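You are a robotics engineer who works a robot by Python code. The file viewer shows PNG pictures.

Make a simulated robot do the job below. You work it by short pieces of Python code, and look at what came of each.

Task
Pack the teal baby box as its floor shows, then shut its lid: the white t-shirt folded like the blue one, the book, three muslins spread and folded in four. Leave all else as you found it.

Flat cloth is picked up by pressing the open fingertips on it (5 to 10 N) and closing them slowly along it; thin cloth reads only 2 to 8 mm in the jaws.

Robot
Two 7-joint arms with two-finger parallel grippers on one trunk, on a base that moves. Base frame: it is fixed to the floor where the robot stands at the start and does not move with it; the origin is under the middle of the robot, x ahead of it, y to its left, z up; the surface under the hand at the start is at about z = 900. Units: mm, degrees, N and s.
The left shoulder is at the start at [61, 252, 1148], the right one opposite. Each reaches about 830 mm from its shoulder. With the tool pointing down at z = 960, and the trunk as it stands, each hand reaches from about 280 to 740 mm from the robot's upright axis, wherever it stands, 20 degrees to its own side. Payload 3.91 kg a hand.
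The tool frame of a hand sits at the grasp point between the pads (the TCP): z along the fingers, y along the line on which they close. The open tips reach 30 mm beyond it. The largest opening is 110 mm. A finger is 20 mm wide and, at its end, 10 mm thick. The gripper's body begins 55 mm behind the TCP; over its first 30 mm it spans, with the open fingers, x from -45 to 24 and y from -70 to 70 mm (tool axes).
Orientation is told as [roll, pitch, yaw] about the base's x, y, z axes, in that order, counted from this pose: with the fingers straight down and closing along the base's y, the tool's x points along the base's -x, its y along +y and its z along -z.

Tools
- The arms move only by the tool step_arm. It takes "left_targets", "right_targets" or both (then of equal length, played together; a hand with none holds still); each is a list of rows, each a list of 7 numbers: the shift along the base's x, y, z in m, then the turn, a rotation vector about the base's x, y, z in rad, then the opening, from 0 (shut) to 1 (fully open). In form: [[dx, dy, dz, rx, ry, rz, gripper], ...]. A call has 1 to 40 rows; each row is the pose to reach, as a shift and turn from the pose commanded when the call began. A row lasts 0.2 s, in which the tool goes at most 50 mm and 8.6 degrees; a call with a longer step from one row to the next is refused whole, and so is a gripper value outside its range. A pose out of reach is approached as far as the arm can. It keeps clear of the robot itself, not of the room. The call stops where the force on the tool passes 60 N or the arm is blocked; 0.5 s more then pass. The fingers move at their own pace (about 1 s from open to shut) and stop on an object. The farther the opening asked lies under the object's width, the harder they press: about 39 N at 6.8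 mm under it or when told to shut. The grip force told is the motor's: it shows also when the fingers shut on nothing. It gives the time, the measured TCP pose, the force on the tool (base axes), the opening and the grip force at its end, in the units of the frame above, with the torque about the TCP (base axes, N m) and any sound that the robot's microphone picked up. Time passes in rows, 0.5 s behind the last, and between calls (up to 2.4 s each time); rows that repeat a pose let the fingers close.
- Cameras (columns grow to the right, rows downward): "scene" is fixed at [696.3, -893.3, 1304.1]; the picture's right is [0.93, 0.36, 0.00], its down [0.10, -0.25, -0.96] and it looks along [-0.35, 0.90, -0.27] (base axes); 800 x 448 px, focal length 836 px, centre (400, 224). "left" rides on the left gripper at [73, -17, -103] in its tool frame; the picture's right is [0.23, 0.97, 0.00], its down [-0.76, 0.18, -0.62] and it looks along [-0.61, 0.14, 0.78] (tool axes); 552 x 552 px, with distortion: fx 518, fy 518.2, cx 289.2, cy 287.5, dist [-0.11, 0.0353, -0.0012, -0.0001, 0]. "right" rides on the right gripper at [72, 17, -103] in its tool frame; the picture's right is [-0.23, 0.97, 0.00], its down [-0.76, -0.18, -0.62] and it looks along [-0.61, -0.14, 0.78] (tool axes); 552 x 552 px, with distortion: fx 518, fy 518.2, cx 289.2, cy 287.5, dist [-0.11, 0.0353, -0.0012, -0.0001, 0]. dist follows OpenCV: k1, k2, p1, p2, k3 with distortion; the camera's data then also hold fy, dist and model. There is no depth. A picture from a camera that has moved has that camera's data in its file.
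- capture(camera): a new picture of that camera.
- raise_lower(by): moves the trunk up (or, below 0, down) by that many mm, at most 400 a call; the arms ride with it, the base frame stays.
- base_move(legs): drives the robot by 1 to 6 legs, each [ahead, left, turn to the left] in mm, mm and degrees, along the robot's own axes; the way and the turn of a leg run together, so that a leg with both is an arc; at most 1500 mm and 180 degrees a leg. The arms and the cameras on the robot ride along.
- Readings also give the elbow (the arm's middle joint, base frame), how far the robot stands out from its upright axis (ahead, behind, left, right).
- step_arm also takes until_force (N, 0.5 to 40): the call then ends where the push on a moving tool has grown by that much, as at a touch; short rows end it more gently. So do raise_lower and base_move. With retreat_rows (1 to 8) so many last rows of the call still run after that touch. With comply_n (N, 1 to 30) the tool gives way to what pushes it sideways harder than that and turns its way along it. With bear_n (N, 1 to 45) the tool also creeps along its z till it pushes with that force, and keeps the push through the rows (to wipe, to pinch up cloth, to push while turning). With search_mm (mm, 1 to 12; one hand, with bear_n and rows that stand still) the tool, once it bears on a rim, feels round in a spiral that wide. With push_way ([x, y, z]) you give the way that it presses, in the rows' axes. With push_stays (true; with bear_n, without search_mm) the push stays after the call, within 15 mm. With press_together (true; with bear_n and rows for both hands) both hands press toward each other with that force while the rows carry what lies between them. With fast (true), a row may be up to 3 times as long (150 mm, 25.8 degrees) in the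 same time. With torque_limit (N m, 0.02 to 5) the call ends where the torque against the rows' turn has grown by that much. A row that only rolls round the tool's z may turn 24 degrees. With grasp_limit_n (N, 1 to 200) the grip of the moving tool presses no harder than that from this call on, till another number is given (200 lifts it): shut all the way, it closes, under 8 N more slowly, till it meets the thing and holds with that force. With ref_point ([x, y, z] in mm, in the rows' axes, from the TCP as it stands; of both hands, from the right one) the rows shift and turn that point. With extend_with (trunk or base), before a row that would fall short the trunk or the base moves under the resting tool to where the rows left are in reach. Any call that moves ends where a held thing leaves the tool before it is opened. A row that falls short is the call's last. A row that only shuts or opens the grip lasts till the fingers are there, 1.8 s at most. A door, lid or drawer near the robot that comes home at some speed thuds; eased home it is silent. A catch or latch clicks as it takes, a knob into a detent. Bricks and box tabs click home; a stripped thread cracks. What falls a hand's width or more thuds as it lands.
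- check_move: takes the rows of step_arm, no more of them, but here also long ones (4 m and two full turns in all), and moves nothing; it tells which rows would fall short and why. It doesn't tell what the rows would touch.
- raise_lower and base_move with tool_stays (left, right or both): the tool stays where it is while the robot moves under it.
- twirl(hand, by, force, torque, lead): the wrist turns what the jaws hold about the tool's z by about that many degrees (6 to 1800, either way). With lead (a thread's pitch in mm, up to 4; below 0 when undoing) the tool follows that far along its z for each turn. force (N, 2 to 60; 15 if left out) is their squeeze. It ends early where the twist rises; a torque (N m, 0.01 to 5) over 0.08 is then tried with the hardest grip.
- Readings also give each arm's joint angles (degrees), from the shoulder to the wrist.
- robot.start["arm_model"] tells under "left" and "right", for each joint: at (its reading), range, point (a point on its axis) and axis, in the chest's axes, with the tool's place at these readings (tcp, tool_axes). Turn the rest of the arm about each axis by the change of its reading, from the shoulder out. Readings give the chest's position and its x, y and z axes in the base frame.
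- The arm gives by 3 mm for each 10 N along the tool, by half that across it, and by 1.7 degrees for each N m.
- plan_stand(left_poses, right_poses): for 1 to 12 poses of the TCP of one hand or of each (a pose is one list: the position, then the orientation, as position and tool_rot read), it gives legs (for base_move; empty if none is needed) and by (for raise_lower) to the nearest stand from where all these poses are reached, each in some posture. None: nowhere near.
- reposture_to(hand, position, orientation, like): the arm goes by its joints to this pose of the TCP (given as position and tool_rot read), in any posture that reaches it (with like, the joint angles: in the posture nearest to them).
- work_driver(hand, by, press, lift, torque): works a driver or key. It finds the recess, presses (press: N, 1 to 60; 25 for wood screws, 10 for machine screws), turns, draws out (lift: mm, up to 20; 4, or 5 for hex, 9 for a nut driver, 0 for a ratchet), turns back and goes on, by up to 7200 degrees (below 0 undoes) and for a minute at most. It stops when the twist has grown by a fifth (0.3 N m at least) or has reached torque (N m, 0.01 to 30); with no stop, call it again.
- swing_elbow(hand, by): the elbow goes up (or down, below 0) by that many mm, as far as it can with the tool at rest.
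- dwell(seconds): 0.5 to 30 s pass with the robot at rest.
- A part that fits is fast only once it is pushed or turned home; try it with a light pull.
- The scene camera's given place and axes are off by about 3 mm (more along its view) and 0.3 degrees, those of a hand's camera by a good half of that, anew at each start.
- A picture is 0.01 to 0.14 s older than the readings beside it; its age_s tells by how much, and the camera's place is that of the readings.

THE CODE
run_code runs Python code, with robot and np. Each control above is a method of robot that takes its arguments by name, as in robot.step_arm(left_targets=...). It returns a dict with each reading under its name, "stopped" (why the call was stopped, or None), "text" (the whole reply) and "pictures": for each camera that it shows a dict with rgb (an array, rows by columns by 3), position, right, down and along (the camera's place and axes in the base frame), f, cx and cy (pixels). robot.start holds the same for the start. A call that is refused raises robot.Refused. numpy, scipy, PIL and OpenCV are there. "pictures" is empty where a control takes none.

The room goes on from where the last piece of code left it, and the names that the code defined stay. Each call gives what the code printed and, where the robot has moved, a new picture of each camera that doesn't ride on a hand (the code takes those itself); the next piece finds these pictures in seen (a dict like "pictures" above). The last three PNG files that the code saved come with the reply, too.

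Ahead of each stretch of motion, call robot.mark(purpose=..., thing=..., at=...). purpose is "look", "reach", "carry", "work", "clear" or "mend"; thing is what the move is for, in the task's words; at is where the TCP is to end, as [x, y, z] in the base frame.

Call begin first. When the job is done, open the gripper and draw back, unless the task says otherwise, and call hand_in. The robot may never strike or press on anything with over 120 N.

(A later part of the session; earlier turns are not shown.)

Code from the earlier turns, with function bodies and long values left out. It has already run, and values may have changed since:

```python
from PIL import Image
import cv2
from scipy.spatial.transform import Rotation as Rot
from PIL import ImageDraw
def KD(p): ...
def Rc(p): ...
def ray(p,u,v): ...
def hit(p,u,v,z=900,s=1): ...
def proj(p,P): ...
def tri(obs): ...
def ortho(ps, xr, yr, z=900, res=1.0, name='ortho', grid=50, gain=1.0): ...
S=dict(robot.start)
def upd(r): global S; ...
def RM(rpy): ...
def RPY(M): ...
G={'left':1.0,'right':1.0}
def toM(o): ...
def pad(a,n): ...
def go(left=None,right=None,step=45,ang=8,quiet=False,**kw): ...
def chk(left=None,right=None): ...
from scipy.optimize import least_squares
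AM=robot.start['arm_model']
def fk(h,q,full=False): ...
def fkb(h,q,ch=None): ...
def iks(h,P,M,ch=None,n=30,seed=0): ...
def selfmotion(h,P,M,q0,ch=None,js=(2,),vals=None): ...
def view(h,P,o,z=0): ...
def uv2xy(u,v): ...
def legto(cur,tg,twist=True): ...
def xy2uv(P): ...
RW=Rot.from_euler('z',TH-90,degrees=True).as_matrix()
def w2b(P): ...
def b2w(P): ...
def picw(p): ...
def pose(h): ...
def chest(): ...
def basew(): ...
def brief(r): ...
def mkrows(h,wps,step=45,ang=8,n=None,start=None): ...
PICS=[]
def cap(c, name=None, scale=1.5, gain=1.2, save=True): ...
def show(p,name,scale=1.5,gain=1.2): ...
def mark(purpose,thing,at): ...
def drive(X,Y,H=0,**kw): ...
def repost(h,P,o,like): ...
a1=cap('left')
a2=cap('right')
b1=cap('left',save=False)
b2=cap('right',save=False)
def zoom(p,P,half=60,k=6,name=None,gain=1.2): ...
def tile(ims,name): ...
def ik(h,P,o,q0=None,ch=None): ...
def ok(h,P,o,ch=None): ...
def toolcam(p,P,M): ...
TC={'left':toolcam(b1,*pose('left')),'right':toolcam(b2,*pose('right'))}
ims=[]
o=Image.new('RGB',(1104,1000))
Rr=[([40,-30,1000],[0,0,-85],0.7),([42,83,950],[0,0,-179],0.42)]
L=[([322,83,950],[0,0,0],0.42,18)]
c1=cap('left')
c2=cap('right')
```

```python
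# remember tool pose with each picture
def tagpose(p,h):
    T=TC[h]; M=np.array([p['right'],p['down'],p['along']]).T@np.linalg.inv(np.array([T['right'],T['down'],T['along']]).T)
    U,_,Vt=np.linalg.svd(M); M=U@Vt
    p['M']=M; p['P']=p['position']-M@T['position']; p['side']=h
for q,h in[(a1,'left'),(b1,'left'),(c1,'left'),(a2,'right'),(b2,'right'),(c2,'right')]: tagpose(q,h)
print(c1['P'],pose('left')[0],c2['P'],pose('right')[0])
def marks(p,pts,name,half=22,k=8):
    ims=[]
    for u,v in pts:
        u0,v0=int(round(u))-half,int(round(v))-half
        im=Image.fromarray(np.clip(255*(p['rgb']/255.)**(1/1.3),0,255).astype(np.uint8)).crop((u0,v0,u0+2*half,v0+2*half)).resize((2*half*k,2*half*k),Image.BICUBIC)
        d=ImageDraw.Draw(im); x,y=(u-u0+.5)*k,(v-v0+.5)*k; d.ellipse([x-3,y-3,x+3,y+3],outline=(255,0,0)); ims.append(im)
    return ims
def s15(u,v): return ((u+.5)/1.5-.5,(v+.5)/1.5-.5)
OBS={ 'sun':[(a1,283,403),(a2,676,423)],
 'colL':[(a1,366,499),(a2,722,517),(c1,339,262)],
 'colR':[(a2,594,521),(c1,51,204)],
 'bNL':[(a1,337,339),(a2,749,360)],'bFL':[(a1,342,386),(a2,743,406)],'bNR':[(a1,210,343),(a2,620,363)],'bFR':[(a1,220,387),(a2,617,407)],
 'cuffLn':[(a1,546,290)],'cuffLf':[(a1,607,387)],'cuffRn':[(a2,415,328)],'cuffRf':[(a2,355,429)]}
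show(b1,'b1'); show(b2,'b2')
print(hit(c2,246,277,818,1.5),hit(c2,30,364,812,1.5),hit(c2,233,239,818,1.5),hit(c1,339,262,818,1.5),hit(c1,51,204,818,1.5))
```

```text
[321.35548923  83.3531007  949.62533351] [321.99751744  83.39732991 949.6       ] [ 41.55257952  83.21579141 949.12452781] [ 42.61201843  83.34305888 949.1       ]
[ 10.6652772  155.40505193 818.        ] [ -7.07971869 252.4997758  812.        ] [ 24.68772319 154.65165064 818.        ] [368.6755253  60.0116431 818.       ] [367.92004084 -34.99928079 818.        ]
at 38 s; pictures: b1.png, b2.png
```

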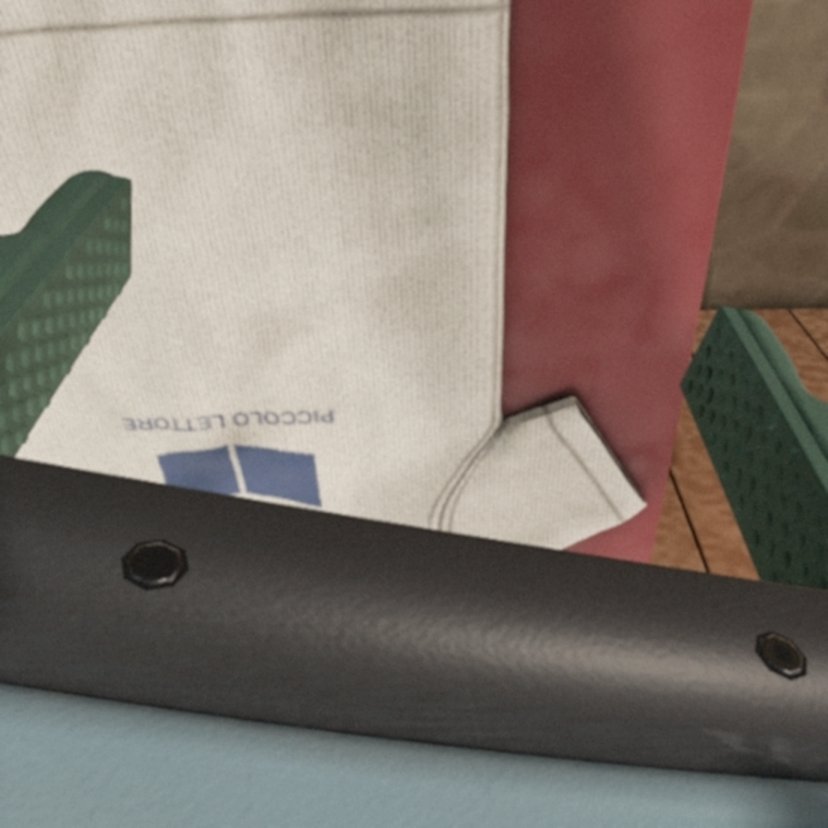

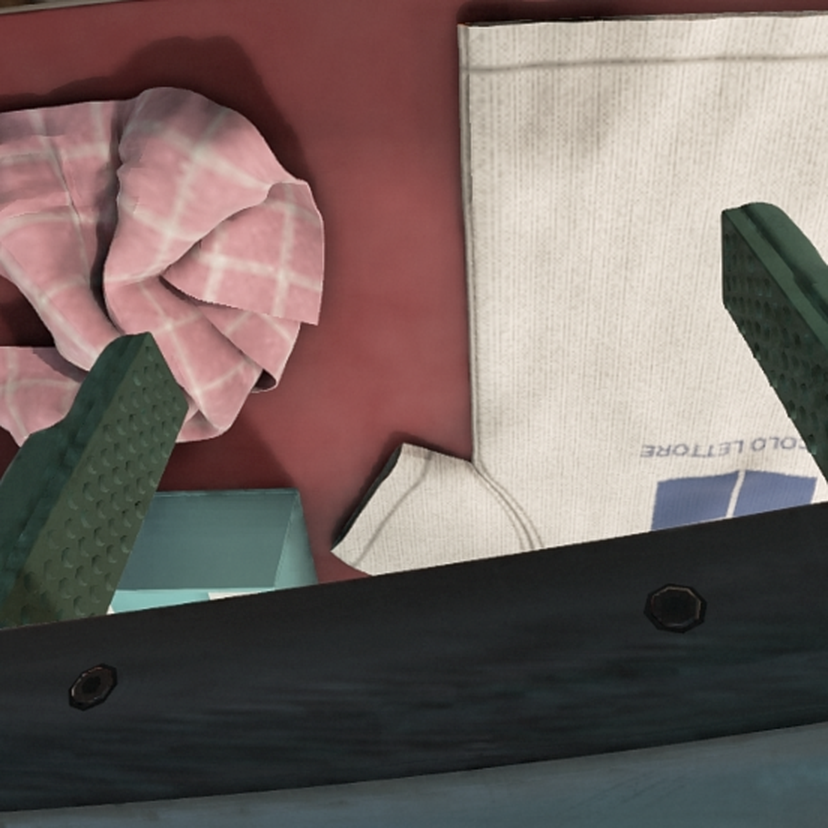

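```python
OBS['bNL']+=[(b1,314,454),(b2,817,477)]; OBS['bFL']+=[(b1,320,506)]; OBS['bNR']+=[(b1,158,454),(b2,658,481)]
OBS['cuffLn']+=[(b1,576,397)]; OBS['cuffLf']+=[(b1,647,510)]; OBS['cuffRn']+=[(b2,402,443)]; OBS['cuffRf']+=[(b2,332,550)]
OBS['stL']=[(b1,508,8),(c2,233,239)]; OBS['stR']=[(b2,462,71),(a2,462,23)]
OBS['pitR']=[(a2,470,345),(b2,472,460)]; OBS['pitL']=[(a1,489,311),(b1,503,418)]
OBS['arc']=[(a1,287,429),(a2,674,449),(c1,172,2)]
OBS['pinkc']=[(a2,351,225),(b2,318,325)]; OBS['boxc']=[(a2,331,371),(b2,299,489)]
flat=['sun','colL','colR','bNL','bFL','bNR','bFR','stL','stR','pitR','pitL','arc']
FING={'left':[((10,-55,30),131,181),((-10,-55,30),131,273),((10,55,30),722,308),((-10,55,30),682,385),((10,-23,30),310,215),((10,23,30),566,272),((-10,23,30),535,356)],
      'right':[((10,-55,30),149,333),((-10,-55,30),188,407),((10,55,30),722,211),((-10,55,30),724,302),((10,-23,30),301,299),((-10,-23,30),330,377),((10,23,30),547,245)]}
def camfrom(h,P,M,c):
    T=TC[h]; dR=Rot.from_rotvec(np.radians(c[:3])).as_matrix(); A=np.array([T['right'],T['down'],T['along']]); U,_,Vt=np.linalg.svd(A); A=dR@(U@Vt)
    q={'position':P+M@(T['position']+c[3:6]),'right':M@A[0],'down':M@A[1],'along':M@A[2],'f':518*(1+c[6]/100),'fy':518.2*(1+c[6]/100),'cx':289.2+c[7],'cy':287.5+c[8],'dist':T['dist'],'side':h,'P':P,'M':M}
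    return q
def ba(OBS,flat,verbose=True):
    keys=list(OBS); X0=[hit(OBS[k][0][0],*s15(*OBS[k][0][1:]),z=818) for k in keys]
    pics=[]; 
    for k in keys:
        for o in OBS[k]:
            if not any(o[0] is p for p in pics): pics.append(o[0])
    def un(x): return {'left':x[:9],'right':x[9:18]},x[18:20],x[20:20+6*len(pics)].reshape(-1,6),x[20+6*len(pics):].reshape(-1,3)
    def f(x):
        C,g,D,X=un(x); r=[]
        cams=[camfrom(p['side'],p['P']+d[:3],Rot.from_rotvec(np.radians(d[3:])).as_matrix()@p['M'],C[p['side']]) for p,d in zip(pics,D)]
        for k,Xk in zip(keys,X):
            for p,u,v in OBS[k]:
                i=[j for j,q in enumerate(pics) if q is p][0]; r+=list((proj(cams[i],Xk)[0]-s15(u,v))/1.0)
            if k in flat: r.append((Xk[2]-g[0])/1.5)
        for h in C:
            cam=camfrom(h,np.zeros(3),np.eye(3),C[h])
            for Pt,u,v in FING[h]: r+=list((proj(cam,np.array(Pt)+[0,0,g[1]])[0]-s15(u,v))/1.5)
            r+=list(C[h]/[1,1,1,2,2,2,1,4,4])
        r.append(g[1]/2); r+=list((D/[2,2,2,.3,.3,.3]).ravel())
        return np.array(r)
    s=least_squares(f,np.r_[np.zeros(18),818,0,np.zeros(6*len(pics)),np.ravel(X0)],loss='soft_l1',f_scale=2)
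    C,g,D,X=un(s.x)
    if verbose:
        print({h:C[h].round(2) for h in C},g.round(1),'rms',np.sqrt(np.mean(s.fun**2)).round(2)); print(D.round(1))
        for k,x in zip(keys,X): print(k,x.round(1))
    return C,g,dict(zip(keys,X))
CAL,g_,PT=ba(OBS,flat)
```

```text
{'left': array([ 1.41,  0.82,  0.37, -1.28,  5.32,  3.54, -0.15,  0.93, -1.97]), 'right': array([ 0.14,  0.1 ,  0.17,  0.88,  0.43,  0.16,  0.49, -2.37,  0.23])} [837.1  -3.8] rms 0.86
[[-1.3  0.4 -0.3 -0.   0.2  0.1]
 [ 0.2 -1.  -1.5 -0.1  0.1  0.1]
 [-1.  -0.5  0.2 -0.1 -0.1 -0.4]
 [-0.2  0.3  1.5 -0.  -0.1  0.1]
 [ 0.3  0.3  0.7 -0.  -0.1  0.1]
 [ 2.1  0.4 -0.6  0.  -0.1 -0. ]]
sun [279.5  13.5 837.5]
colL [366.5  61.4 836.1]
colR [366.8 -28.1 834. ]
bNL [232.9  54.3 837.6]
bFL [266.2  54.1 839.6]
bNR [233.1 -26.7 835.8]
bFR [265.7 -26.4 837.2]
cuffLn [202.4 182.  837.6]
cuffLf [264.2 221.6 850.7]
cuffRn [ 203.6 -153.9  836.1]
cuffRf [ 285.7 -200.1  824.1]
stL [ 34.8 146.7 837.6]
stR [  35.5 -120.2  837.2]
pitR [ 215.5 -120.5  836.7]
pitL [215.1 148.  836.7]
arc [300.7  10.6 838.8]
pinkc [ 134.1 -184.7  843.2]
boxc [ 234.5 -209.7  831.3]
at 38 s; pictures: none, as the robot has not moved
```

```python
def recal(p):
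    q=camfrom(p['side'],p['P'],p['M'],CAL[p['side']]); q['rgb']=p['rgb']; q['w']=p.get('w',110); return q
def cap(c, name=None, scale=1.5, gain=1.2, save=True):
    r = robot.capture(camera=c)
    p = picw(r['pictures'][c]); tagpose(p,c); p['w']=S[c+'_width']; q=recal(p); PICS.append(q)
    if save: show(q,name or c,scale,gain)
    return q
def fmask(p):
    h=p['side']; m=np.ones((552,552),np.uint8); cam=camfrom(h,np.zeros(3),np.eye(3),CAL[h]); w=p.get('w',110)/2
    u=np.arange(552)[None,:]; v=np.arange(552)[:,None]
    m[(v>=(300+u*0.157 if h=='left' else 415-u*0.155))]=0
    for s in(-1,1):
        for (z0,z1,t) in((27,5,11),(8,-45,21)):
            pts=[[x,s*(w+d),z] for x in(-11,11) for d in(-1,t) for z in(z0,z1)]
            uv=proj(cam,pts); uv=uv[uv[:,0]>-999]
            if len(uv)>2: cv2.fillConvexPoly(m,cv2.convexHull(uv.astype(np.int32)),0)
    return cv2.erode(m,np.ones((3,3),np.uint8))
def ortho(ps,xr,yr,z=832,res=1.0,name='ortho',grid=50,gain=1.2,pts=None,mask=True):
    if isinstance(ps,dict): ps=[ps]
    xs=np.arange(xr[1],xr[0],-res); ys=np.arange(yr[1],yr[0],-res)
    X,Y=np.meshgrid(xs,ys,indexing='ij'); P=np.stack([X.ravel(),Y.ravel(),np.full(X.size,z)],1)
    out=np.zeros(X.shape+(3,),np.uint8)
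    for p in ps:
        uv=proj(p,P).astype(np.float32); u=uv[:,0].reshape(X.shape); v=uv[:,1].reshape(X.shape)
        im=cv2.remap(p['rgb'],u,v,cv2.INTER_CUBIC)
        m=cv2.remap(fmask(p) if mask else np.ones((552,552),np.uint8),u,v,cv2.INTER_NEAREST)>0
        out[m]=im[m]
    out=np.clip(255*(out/255.)**(1/gain),0,255).astype(np.uint8)
    I=Image.fromarray(out); d=ImageDraw.Draw(I,'RGBA')
    if grid:
        for x in np.arange(np.ceil(xr[0]/grid)*grid,xr[1],grid):
            r=(xr[1]-x)/res; d.line([(0,r),(I.width,r)],fill=(0,255,255,70)); d.text((2,r-11),str(int(x)),fill=(0,255,255,255))
        for y in np.arange(np.ceil(yr[0]/grid)*grid,yr[1],grid):
            c=(yr[1]-y)/res; d.line([(c,0),(c,I.height)],fill=(0,255,255,70)); d.text((c+2,2),str(int(y)),fill=(0,255,255,255))
    for q in (pts or []):
        c,r=(yr[1]-q[1])/res,(xr[1]-q[0])/res; d.ellipse([c-3,r-3,c+3,r+3],outline=(255,0,0,255),width=2)
    if name: I.save(name+'.png')
    return I
c1['w']=c2['w']=46
_=ortho([recal(q) for q in(a2,a1,b2,c1,c2)],(-30,480),(-420,280),z=837,res=0.7,pts=[(325,81),(36,81)])
```

```text
at 38 s; pictures: ortho.png
```

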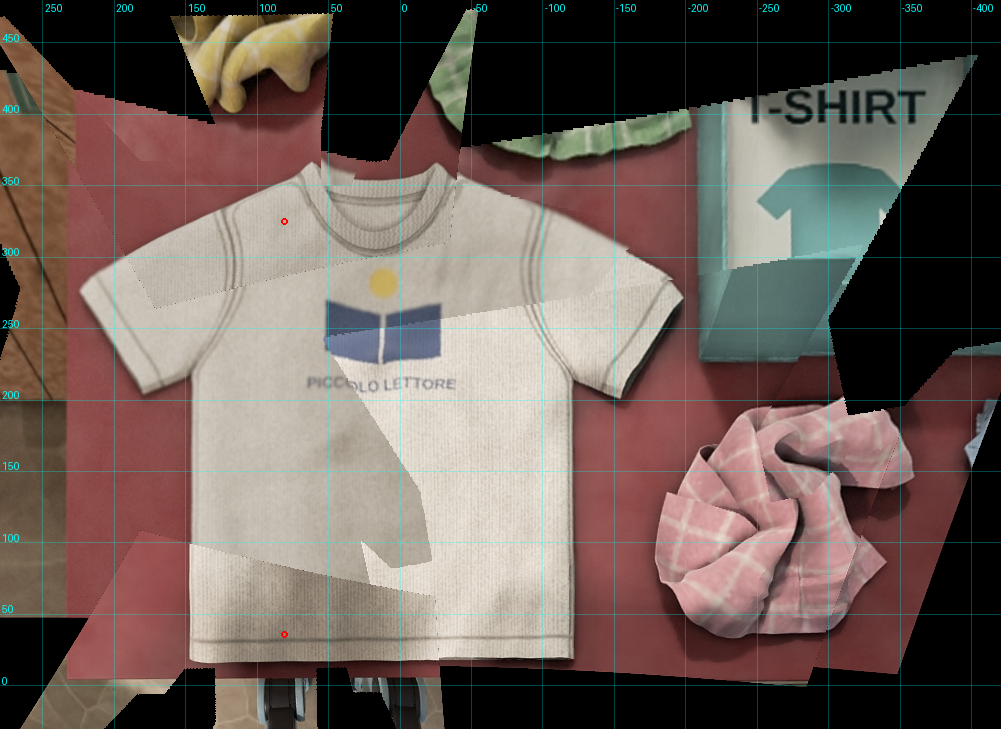

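```python
r=go(left=[([327,80,882],[0,0,0])],right=[([34,80,882],[0,0,-179.9])],quiet=True)
r=go(left=[([327,80,835],None,None,12)],right=[([34,80,835],None,None,12)],until_force=3)
```

```text
t 41.0 stopped: stopped in row 9 (right hand): the force on the tool changed by as much as was asked; the commanded pose now lies on the row's line, as far along as the tool got
  left [326.6  79.4 855.2] [0.  0.2 0. ] F [ 0.3 -0.2  0. ] w 45.9 gf 0.0 J [127, 4, -94, 42, -85, 89, -142]
  right [ 34.2  79.4 856. ] [-1.000e-01  1.000e-01 -1.793e+02] F [ 0.5 -0.3  1.7] w 45.9 gf 0.0 J [148, -3, -109, 101, -68, 66, 96]
  > left joints allow a turn about the tool's z of: [30.0, -310.0]
  > right joints allow a turn about the tool's z of: [80.0, -270.0]
  > stopped in row 9 (right hand): the force on the tool changed by as much as was asked; the commanded pose now lies on the row's line, as far along as the tool got
at 41 s; pictures: scene
```

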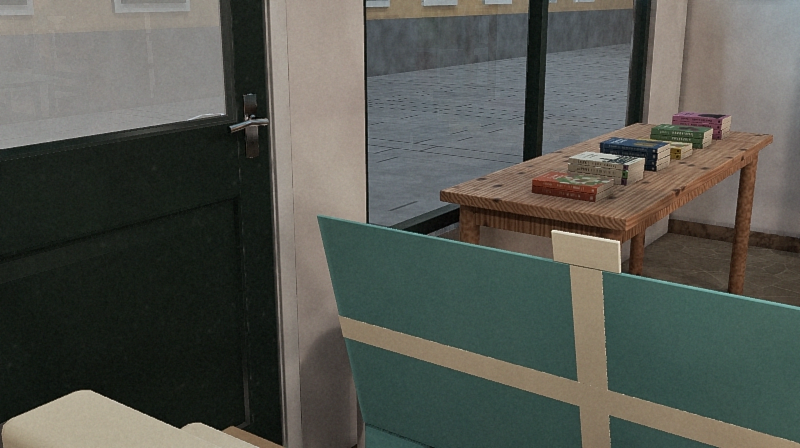

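```python
def pinch(hands,bear=8,pre=5,dw=5.0,**kw):
    a={}; n=0
    for h in hands:
        w=G[h]*110; gs=[G[h]]*pre
        while w-dw>13: w-=dw; gs.append(w/110)
        gs+=[0,0]; a[h]=gs; n=max(n,len(gs))
    args={h+'_targets':[[0,0,0,0,0,0,float(g)] for g in [a[h][0]]*(n-len(a[h]))+a[h]] for h in hands}
    r=upd(robot.step_arm(**args,bear_n=bear,**kw))
    for h in hands: G[h]=0.0
    brief(r); return r
mark('work','white t-shirt',[327,80,853])
r=pinch(['left','right'])
d1=cap('left'); d2=cap('right')
```

```text
t 45.2 stopped: None
  left [326.7  79.  847.9] [0.3 0.  0.1] F [0.8 0.1 8.4] w 3.7 gf 39.0 J [126, 4, -94, 42, -85, 89, -142]
  right [ 34.5  79.7 855.2] [-1.000e-01 -2.000e-01 -1.795e+02] F [-0.8 -1.8  8.8] w 3.7 gf 38.9 J [148, -3, -109, 101, -68, 66, 95]
  > left_mean force: [-0.02, 0.01, 6.99]
  > right_mean force: [-0.66, -0.24, 7.51]
  > left joints allow a turn about the tool's z of: [30.0, -310.0]
  > right joints allow a turn about the tool's z of: [80.0, -270.0]
at 45 s; pictures: scene, left.png, right.png
```

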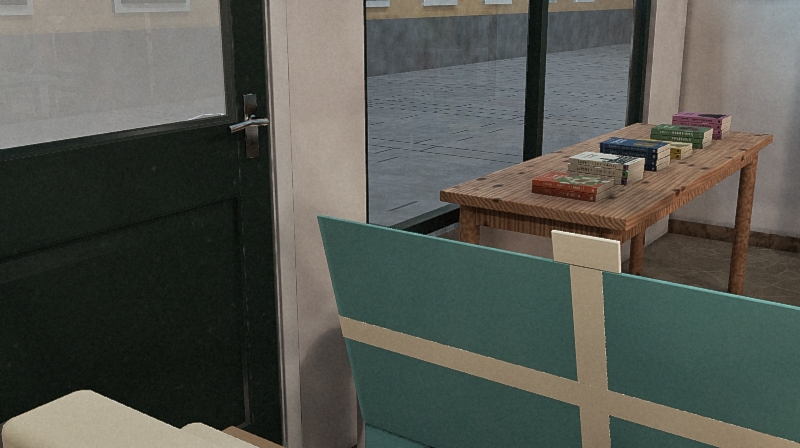

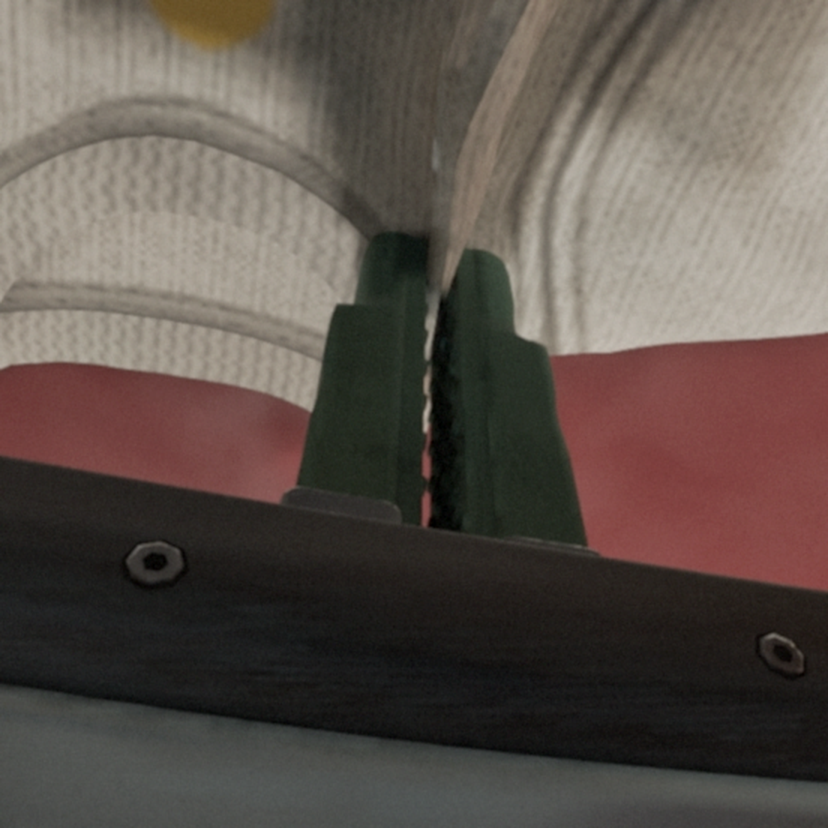

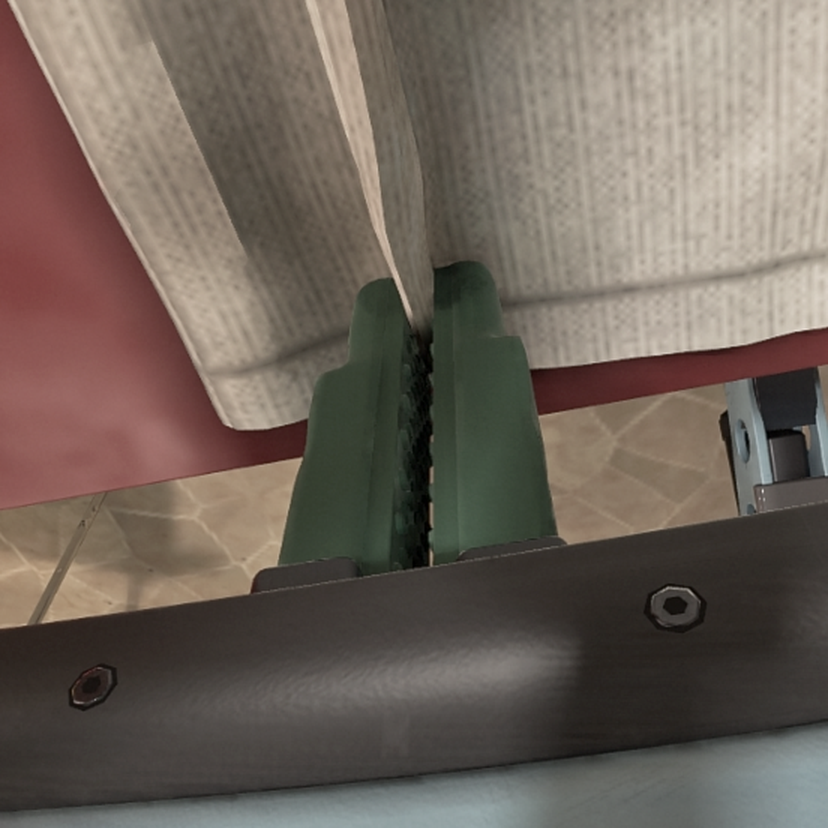

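```python
HL=146.3
def pair(cx,cy,z,phi,tilt=0,g=None,n=0,hl=None):
    hl=hl or HL
    d=np.array([np.cos(np.radians(phi)),np.sin(np.radians(phi)),0]); c=np.array([cx,cy,z])
    T=Rot.from_rotvec(d*np.radians(tilt)).as_matrix()
    return (c+hl*d+[0,0,-3.5],T@RM([0,0,phi]),g,n),(c-hl*d+[0,0,3.5],T@RM([0,0,phi-179.9]),g,n)
def split(ws): return dict(left=[w[0] for w in ws],right=[w[1] for w in ws])
def chk(left=None,right=None,step=120,ang=15):
    a={}
    L=mkrows('left',left,step,ang) if left else None; R=mkrows('right',right,step,ang) if right else None
    n=max(len(L or []),len(R or []))
    if L: a['left_targets']=pad(L,n)
    if R: a['right_targets']=pad(R,n)
    print(n,robot.check_move(**a)['text'])
chk(**split([pair(178,78,900,0,n=1),pair(165,70,990,0,n=1),pair(120,60,1080,25,n=2),pair(60,45,1120,60,n=3),pair(0,40,1120,90,n=2),pair(100,40,1050,90,n=2),pair(300,40,865,90,n=3)]))
r=go(**split([pair(179,78,890,0,n=3),pair(170,72,980,0,n=4)]))
d1=cap('left'); d2=cap('right')
```

```text
14 every row is in reach
t 47.3 stopped: None
  left [316.4  72.7 972.9] [0.  0.  0.1] F [-0.1  0.2 -0.3] w 3.7 gf 39.0 J [137, 2, -90, 39, -81, 100, -142]
  right [ 23.8  72.9 980.8] [   0.     0.3 -179.8] F [ 0.8 -0.1 -0.3] w 3.7 gf 39.3 J [154, 1, -94, 99, -60, 82, 95]
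  > left joints allow a turn about the tool's z of: [30.0, -320.0]
  > right joints allow a turn about the tool's z of: [80.0, -270.0]
at 48 s; pictures: scene, left.png, right.png
```

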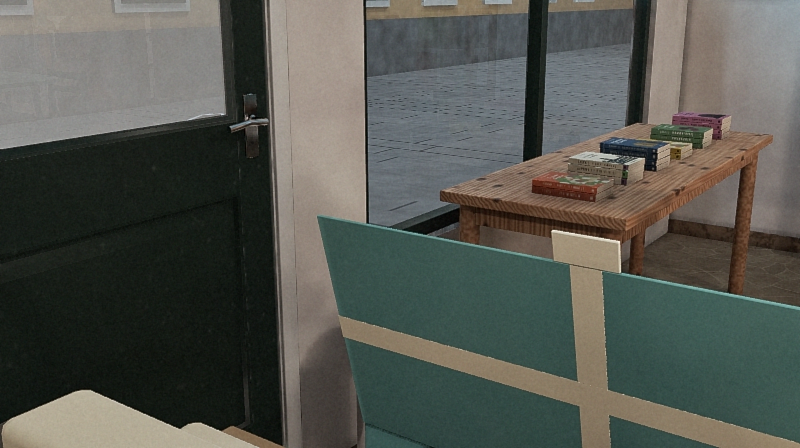

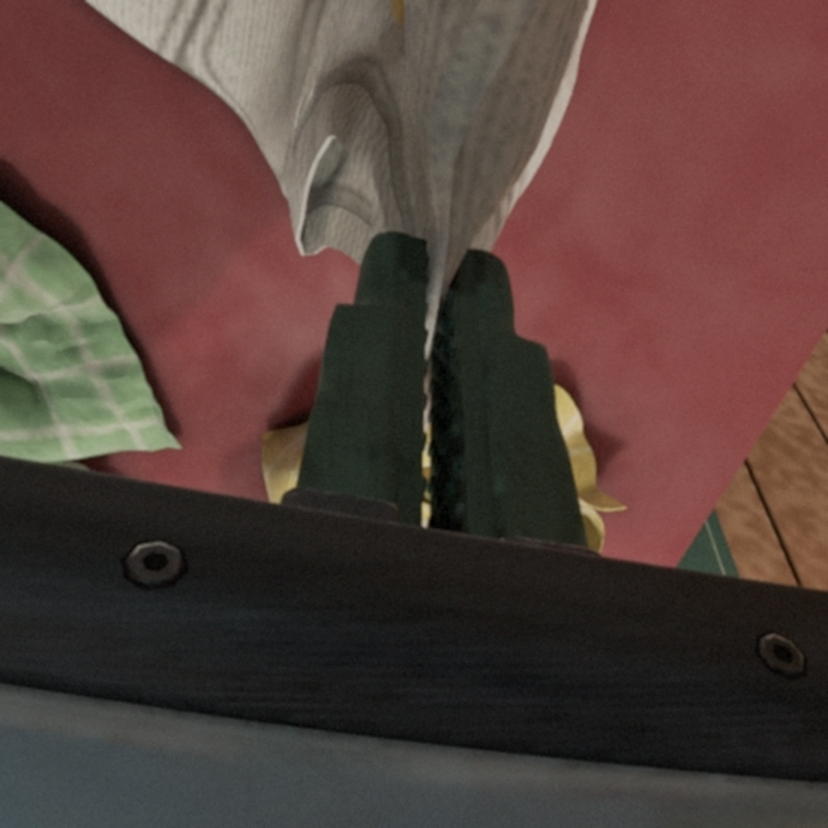

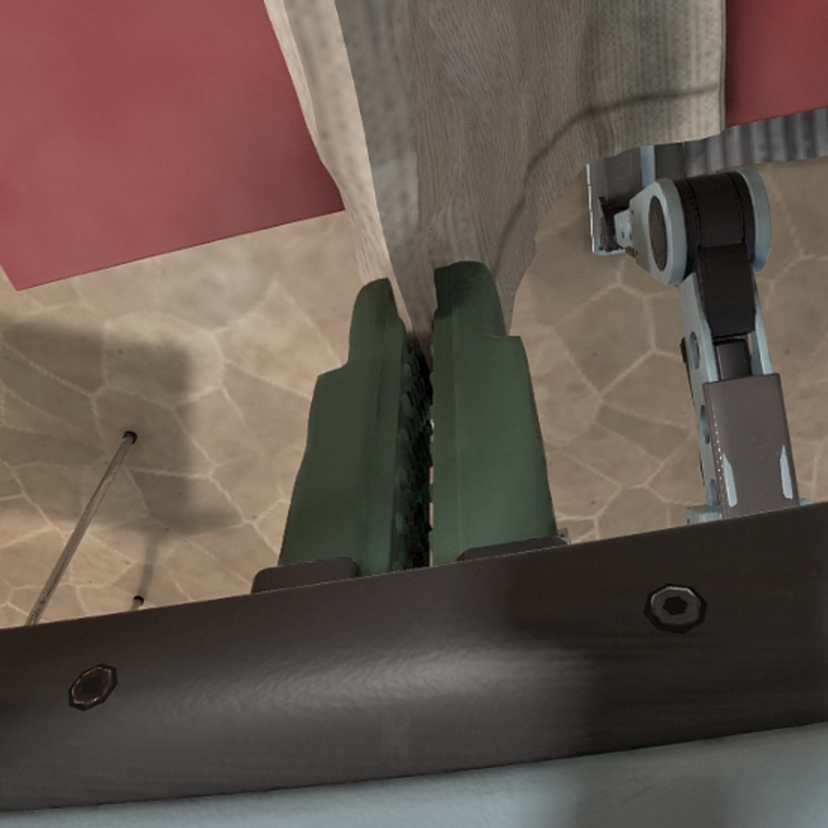

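```python
ws=[pair(150,62,1040,10,n=3),pair(105,50,1100,35,n=4),pair(40,32,1125,68,n=5),pair(-15,22,1125,90,n=4)]
r=go(**split(ws))
d1=cap('left',scale=1); d2=cap('right',scale=1)
```

```text
t 51.5 stopped: None
  left [ -14.8  168.3 1120.7] [ 0.1  0.2 90. ] F [ 0.2 -0.4 -0.2] w 3.3 gf 39.0 J [161, 43, -77, 117, -45, 107, -5]
  right [ -14.9 -124.9 1128.7] [  0.1   0.  -90.2] F [ 0.3 -0.2 -0.1] w 3.7 gf 38.9 J [151, 30, -64, 112, -49, 112, 7]
  > left joints allow a turn about the tool's z of: [20.0, -180.0]
  > right joints allow a turn about the tool's z of: [170.0, -180.0]
at 53 s; pictures: scene, left.png, right.png
```

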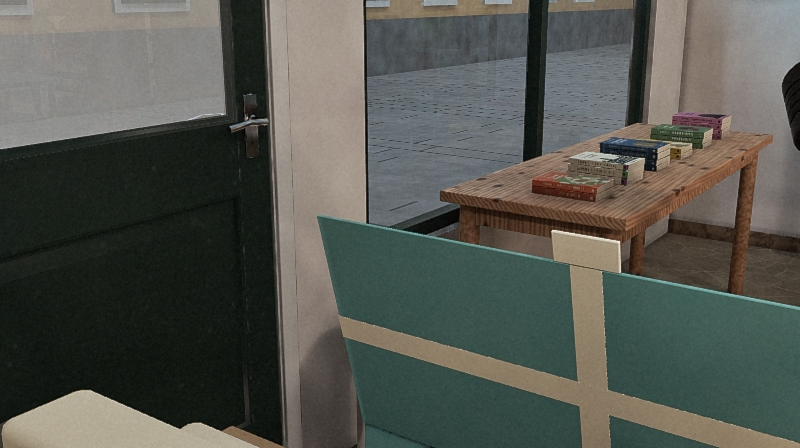

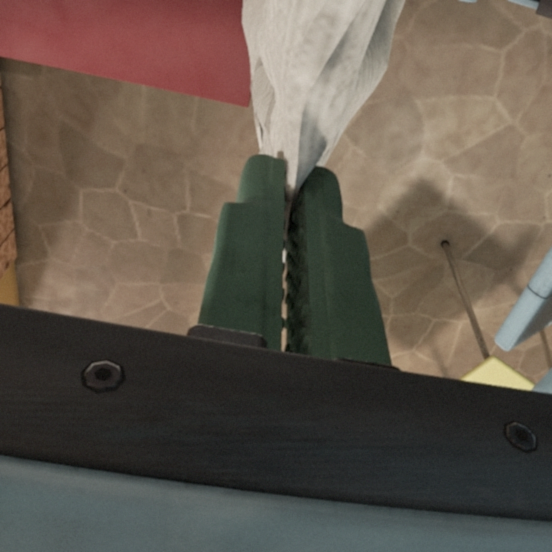

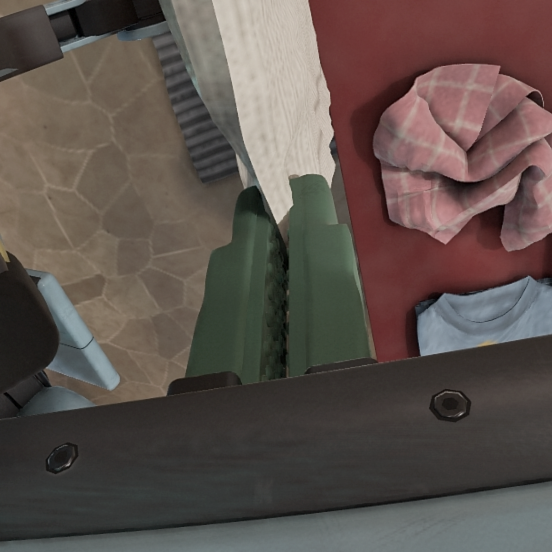

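```python
ws=[pair(10,22,1112,90,n=2),pair(60,22,1078,90,n=2),pair(140,22,1005,90,n=4),pair(220,22,930,90,n=4),pair(275,22,880,90,n=3),pair(300,22,863,90,n=2)]
mark('work','white t-shirt',[300,168,860])
r=go(**split(ws))
d1=cap('left',scale=1.3); d2=cap('right',scale=1.3)
```

```text
t 57.2 stopped: None
  left [300.  168.  859.3] [-0.2 -0.1 89.6] F [-0.4 -0.1  0.3] w 3.3 gf 38.9 J [128, 22, -96, 64, -84, 88, -49]
  right [ 300.  -124.1  866. ] [ -0.2   0.  -89.7] F [0.  0.  0.2] w 3.7 gf 38.9 J [128, 16, -93, 60, -84, 89, -45]
  > left joints allow a turn about the tool's z of: [120.0, -220.0]
  > right joints allow a turn about the tool's z of: [220.0, -120.0]
at 57 s; pictures: scene, left.png, right.png
```

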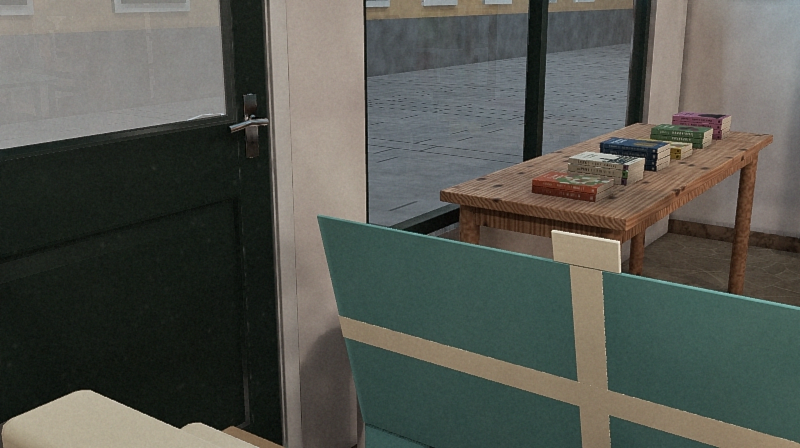

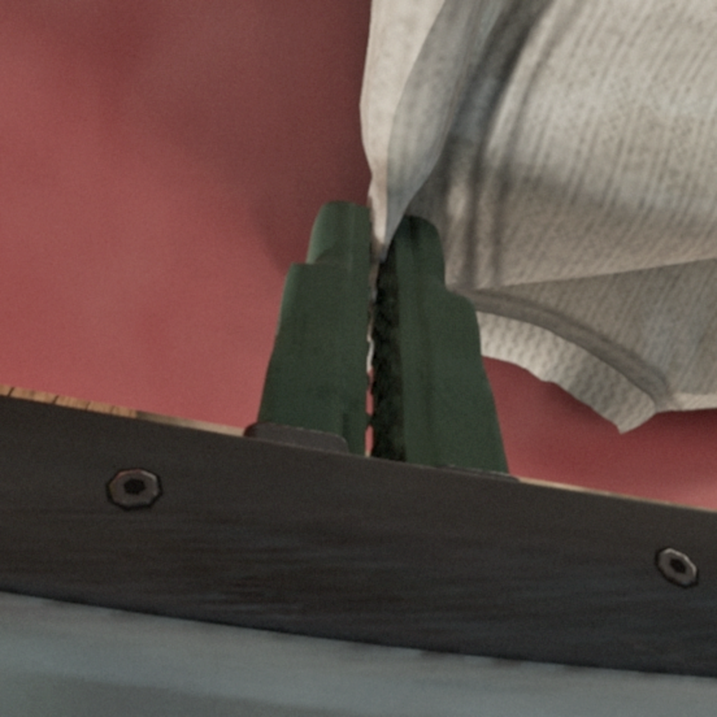

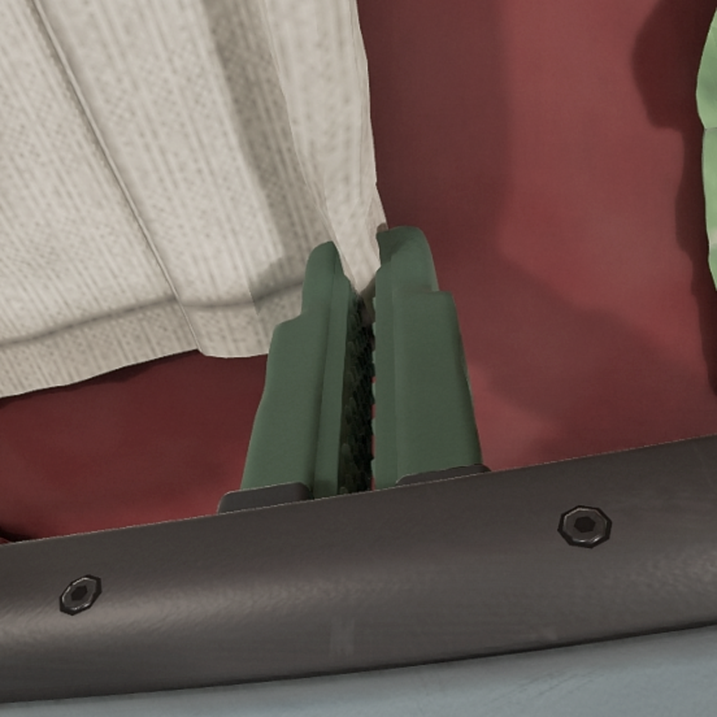

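```python
mark('clear','white t-shirt',[70,130,1080])
L=[([303,168,859],None,0.25,2),([315,168,885],None,0.3,2),([300,165,950],None,0.5,2),([70,130,1080],[0,0,-10],1.0)]
Rr=[([303,-124,866],None,0.25,2),([315,-124,892],None,0.3,2),([300,-124,950],None,0.5,2),([70,-110,1080],[0,0,5],1.0)]
r=go(left=L,right=Rr)
e1=cap('left',scale=1.3); e2=cap('right',scale=1.3)
_=ortho([e2,e1],(-30,420),(-260,280),z=832,res=0.6)
```

```text
t 61.4 stopped: None
  left [  70.1  130.9 1080.9] [ 0.  -0.3 -9.7] F [ 0.1 -0.1  0. ] w 109.9 gf 0.1 J [149, 34, -77, 107, -61, 108, -110]
  right [  69.4 -110.4 1080. ] [-0.1 -0.2  5.3] F [ 0.4 -0.2  0. ] w 109.9 gf 0.0 J [147, 28, -75, 105, -61, 108, -101]
  > left joints allow a turn about the tool's z of: [60.0, -290.0]
  > right joints allow a turn about the tool's z of: [280.0, -70.0]
at 61 s; pictures: scene, left.png, right.png, ortho.png
```

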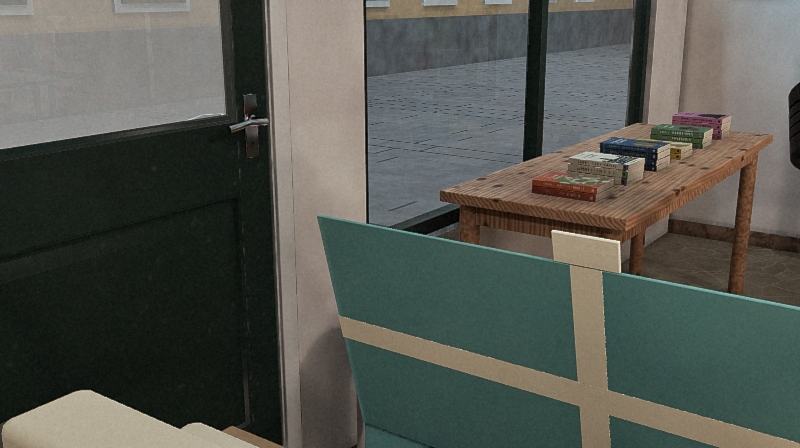

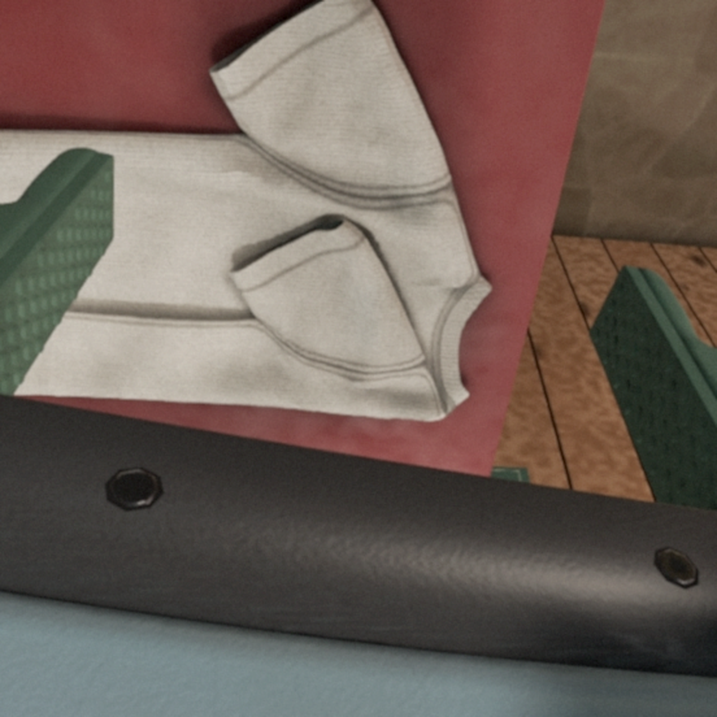

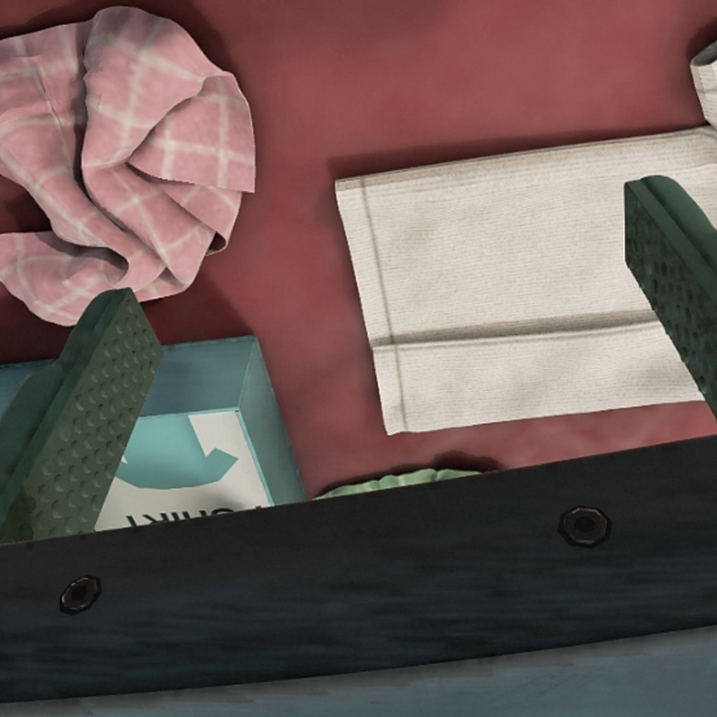

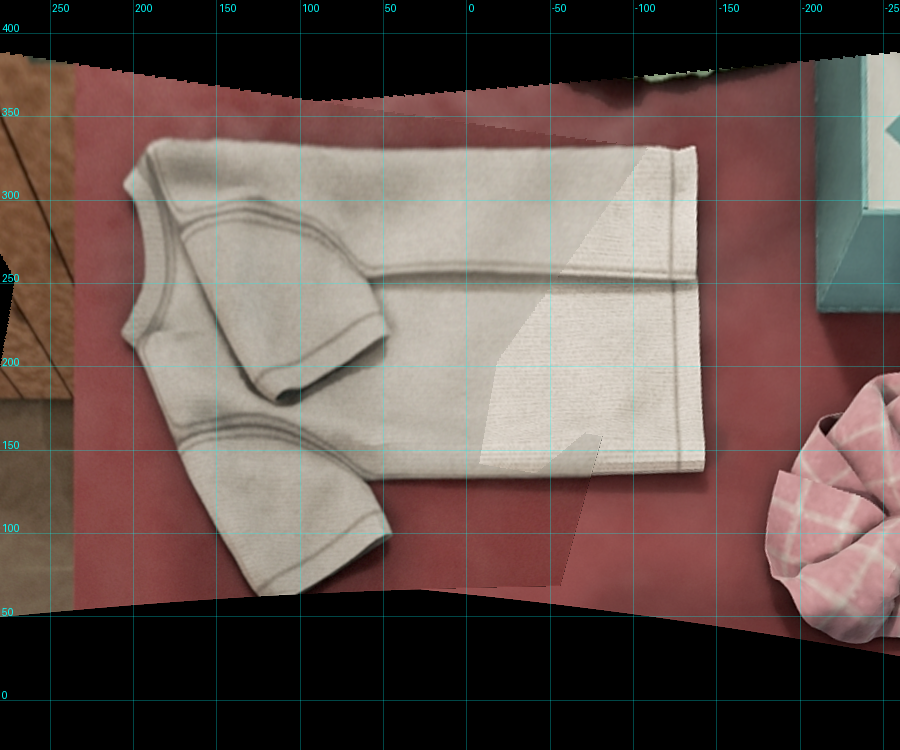

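```python
def pinch(hands,bear=8,pre=6,dw=5.0,pin=None,**kw):
    # pin: {hand: W direction toward the finger that shall stay put}
    a={}; n=0; pin=pin or {}
    for h in hands:
        w0=w=G[h]*110; ws=[w]*pre
        while w-dw>12.5: w-=dw; ws.append(w)
        d=RW@np.array(pin.get(h,[0,0,0]),float)
        rows=[list(d*(w0-w)/2000)+[0,0,0,w/110] for w in ws]+[list(d*(w0-4)/2000)+[0,0,0,0]]*2
        a[h]=[[float(x) for x in r] for r in rows]; n=max(n,len(rows))
    args={h+'_targets':[a[h][0]]*(n-len(a[h]))+a[h] for h in hands}
    r=upd(robot.step_arm(**args,bear_n=bear,**kw))
    for h in hands: G[h]=0.0
    brief(r); return r
mark('reach','white t-shirt',[82,110,850])
r=go(left=[([82,110,920],[0,0,90],0.3),([82,110,885],None,None,2)],right=[([154,-126,925],[0,0,-90],0.3),([154,-126,890],None,None,2)])
f1=cap('left',save=False); f2=cap('right',save=False)
tile([ortho(f1,(0,200),(20,220),z=832,res=0.4,name=None,grid=20,pts=[(66,100),(66,120),(98,100),(98,120)]),ortho(f2,(80,280),(-230,-30),z=832,res=0.4,name=None,grid=20,pts=[(138,-116),(138,-136),(170,-116),(170,-136)])],'o')
```

```text
t 64.8 stopped: None
  left [ 81.8 109.2 884.3] [ 0.   0.7 90. ] F [-0.  -0.2  0.3] w 32.9 gf 0.1 J [141, 34, -101, 119, -78, 81, -7]
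  right [ 154.6 -125.8  889.9] [  0.1   0.1 -90.4] F [ 0.2 -0.1  0. ] w 32.9 gf 0.1 J [137, 31, -98, 103, -79, 85, -18]
  > left joints allow a turn about the tool's z of: [160.0, -190.0]
  > right joints allow a turn about the tool's z of: [210.0, -150.0]
at 65 s; pictures: scene, o.png
```

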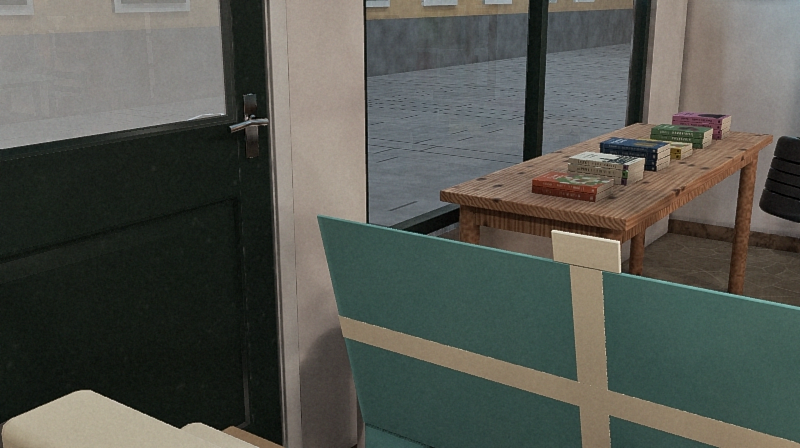

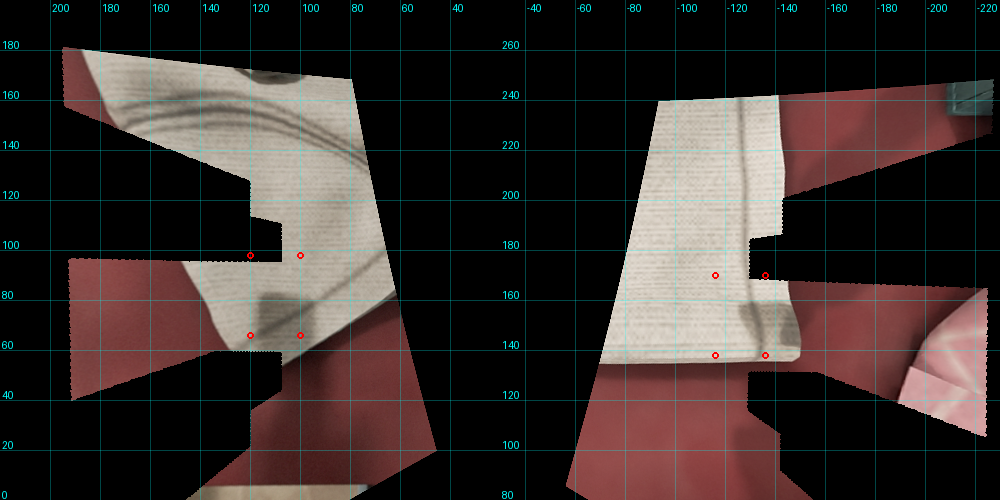

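```python
r=go(left=[([74,112,858],None,None,2)],right=[([154,-127,863],None,None,2)],quiet=True)
mark('work','white t-shirt',[88,112,848])
r=pinch(['left','right'],pin={'left':[1,0,0],'right':[1,0,0]})
f1=cap('left',scale=1); f2=cap('right',scale=1)
```

```text
t 68.4 stopped: None
  left [ 87.3 111.9 849.1] [-0.1  0.8 89.9] F [-2.5  0.3  8.8] w 4.1 gf 9.4 J [138, 34, -104, 118, -82, 77, -8]
  right [ 166.9 -126.2  855.2] [  0.3   0.3 -90.4] F [-2.6 -0.3  7.8] w 4.1 gf 9.3 J [134, 30, -101, 101, -82, 82, -20]
  > left joints allow a turn about the tool's z of: [160.0, -180.0]
  > right joints allow a turn about the tool's z of: [190.0, -150.0]
at 68 s; pictures: scene, left.png, right.png
```

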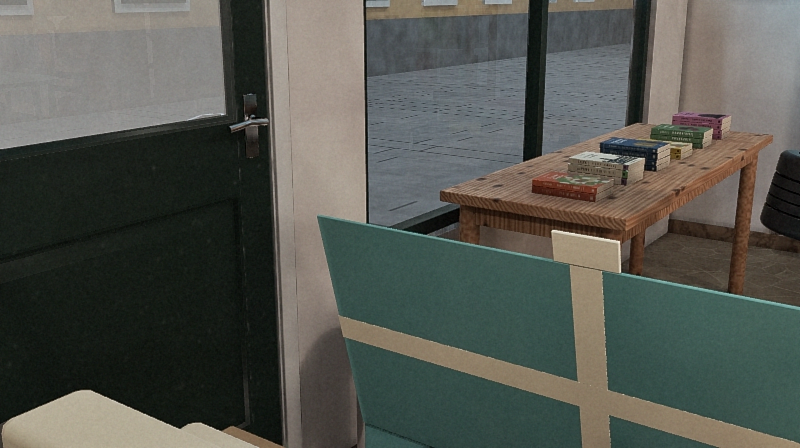

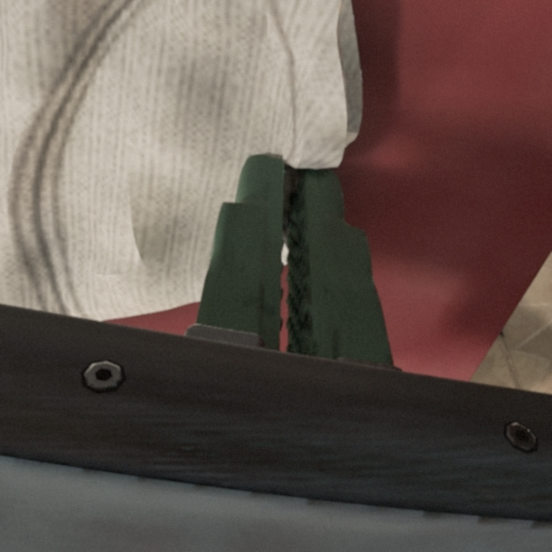

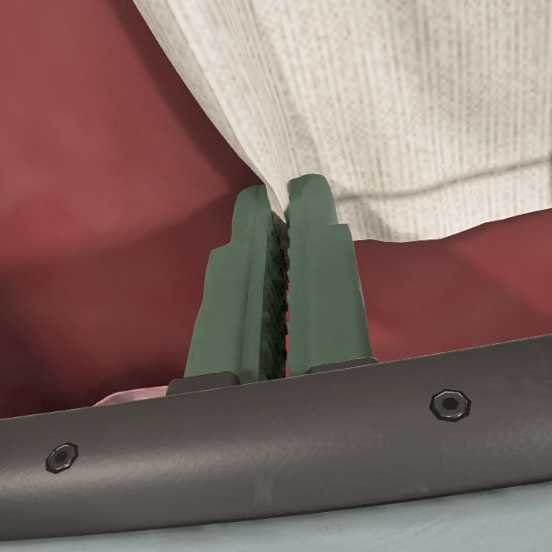

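```python
ZT={'left':818.0,'right':824.0}
def ori(yaw,pitch=0,roll=0): # tilt about W axes after the yaw
    return Rot.from_euler('xy',[roll,pitch],degrees=True).as_matrix()@RM([0,0,yaw])
def tip(h,X,Y,hz,M,g=None,n=0):
    M=toM(M); return (np.array([X,Y,ZT[h]+hz])-30*M[:,2],M,g,n)
L=[tip('left',87,112,2,ori(90),None,1)];Rr=[tip('right',167,-126,2,ori(-90),None,1)]
N=10
for i in range(1,N+1):
    t=i/N; a=np.pi*t
    L.append(tip('left',179-92*np.cos(a),112,72*np.sin(a)+30*t,ori(90,25*t),None,1))
    Rr.append(tip('right',188-21*np.cos(a),-127,30*np.sin(a)+17*t,ori(-90,35*t),None,1))
chk(left=L,right=Rr)
mark('work','white t-shirt',L[-1][0])
r=go(left=L,right=Rr)
f1=cap('left',scale=1); f2=cap('right',scale=1)
```

```text
11 left hand would fall short: row 11 (row 11: joint 6 at its end (1 is at the shoulder); short by 7.0 mm and 1.0 degrees; the last pose is in reach with the trunk moved by -50.0 mm; with extend_with the robot looks for a place from which the rows are in reach)
t 71.3 stopped: None
  left [282.2 112.9 877.3] [24.3 -0.4 89.9] F [ 0.4 -0.1 -0.1] w 4.1 gf 9.5 J [126, -9, -102, 6, -70, 114, -73]
  right [ 228.  -127.9  862.4] [-35.1   0.1 -89.8] F [ 0.2 -0.5  0.2] w 4.1 gf 9.3 J [126, 8, -99, 43, -61, 114, -51]
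  > left hand out of reach, approached as far as the arm can: row 11 (row 11: joint 6 at its end (1 is at the shoulder); short by 7.0 mm and 1.0 degrees)
  > left joints allow a turn about the tool's z of: [100.0, -240.0]
  > right joints allow a turn about the tool's z of: [230.0, -120.0]
at 71 s; pictures: scene, left.png, right.png
```

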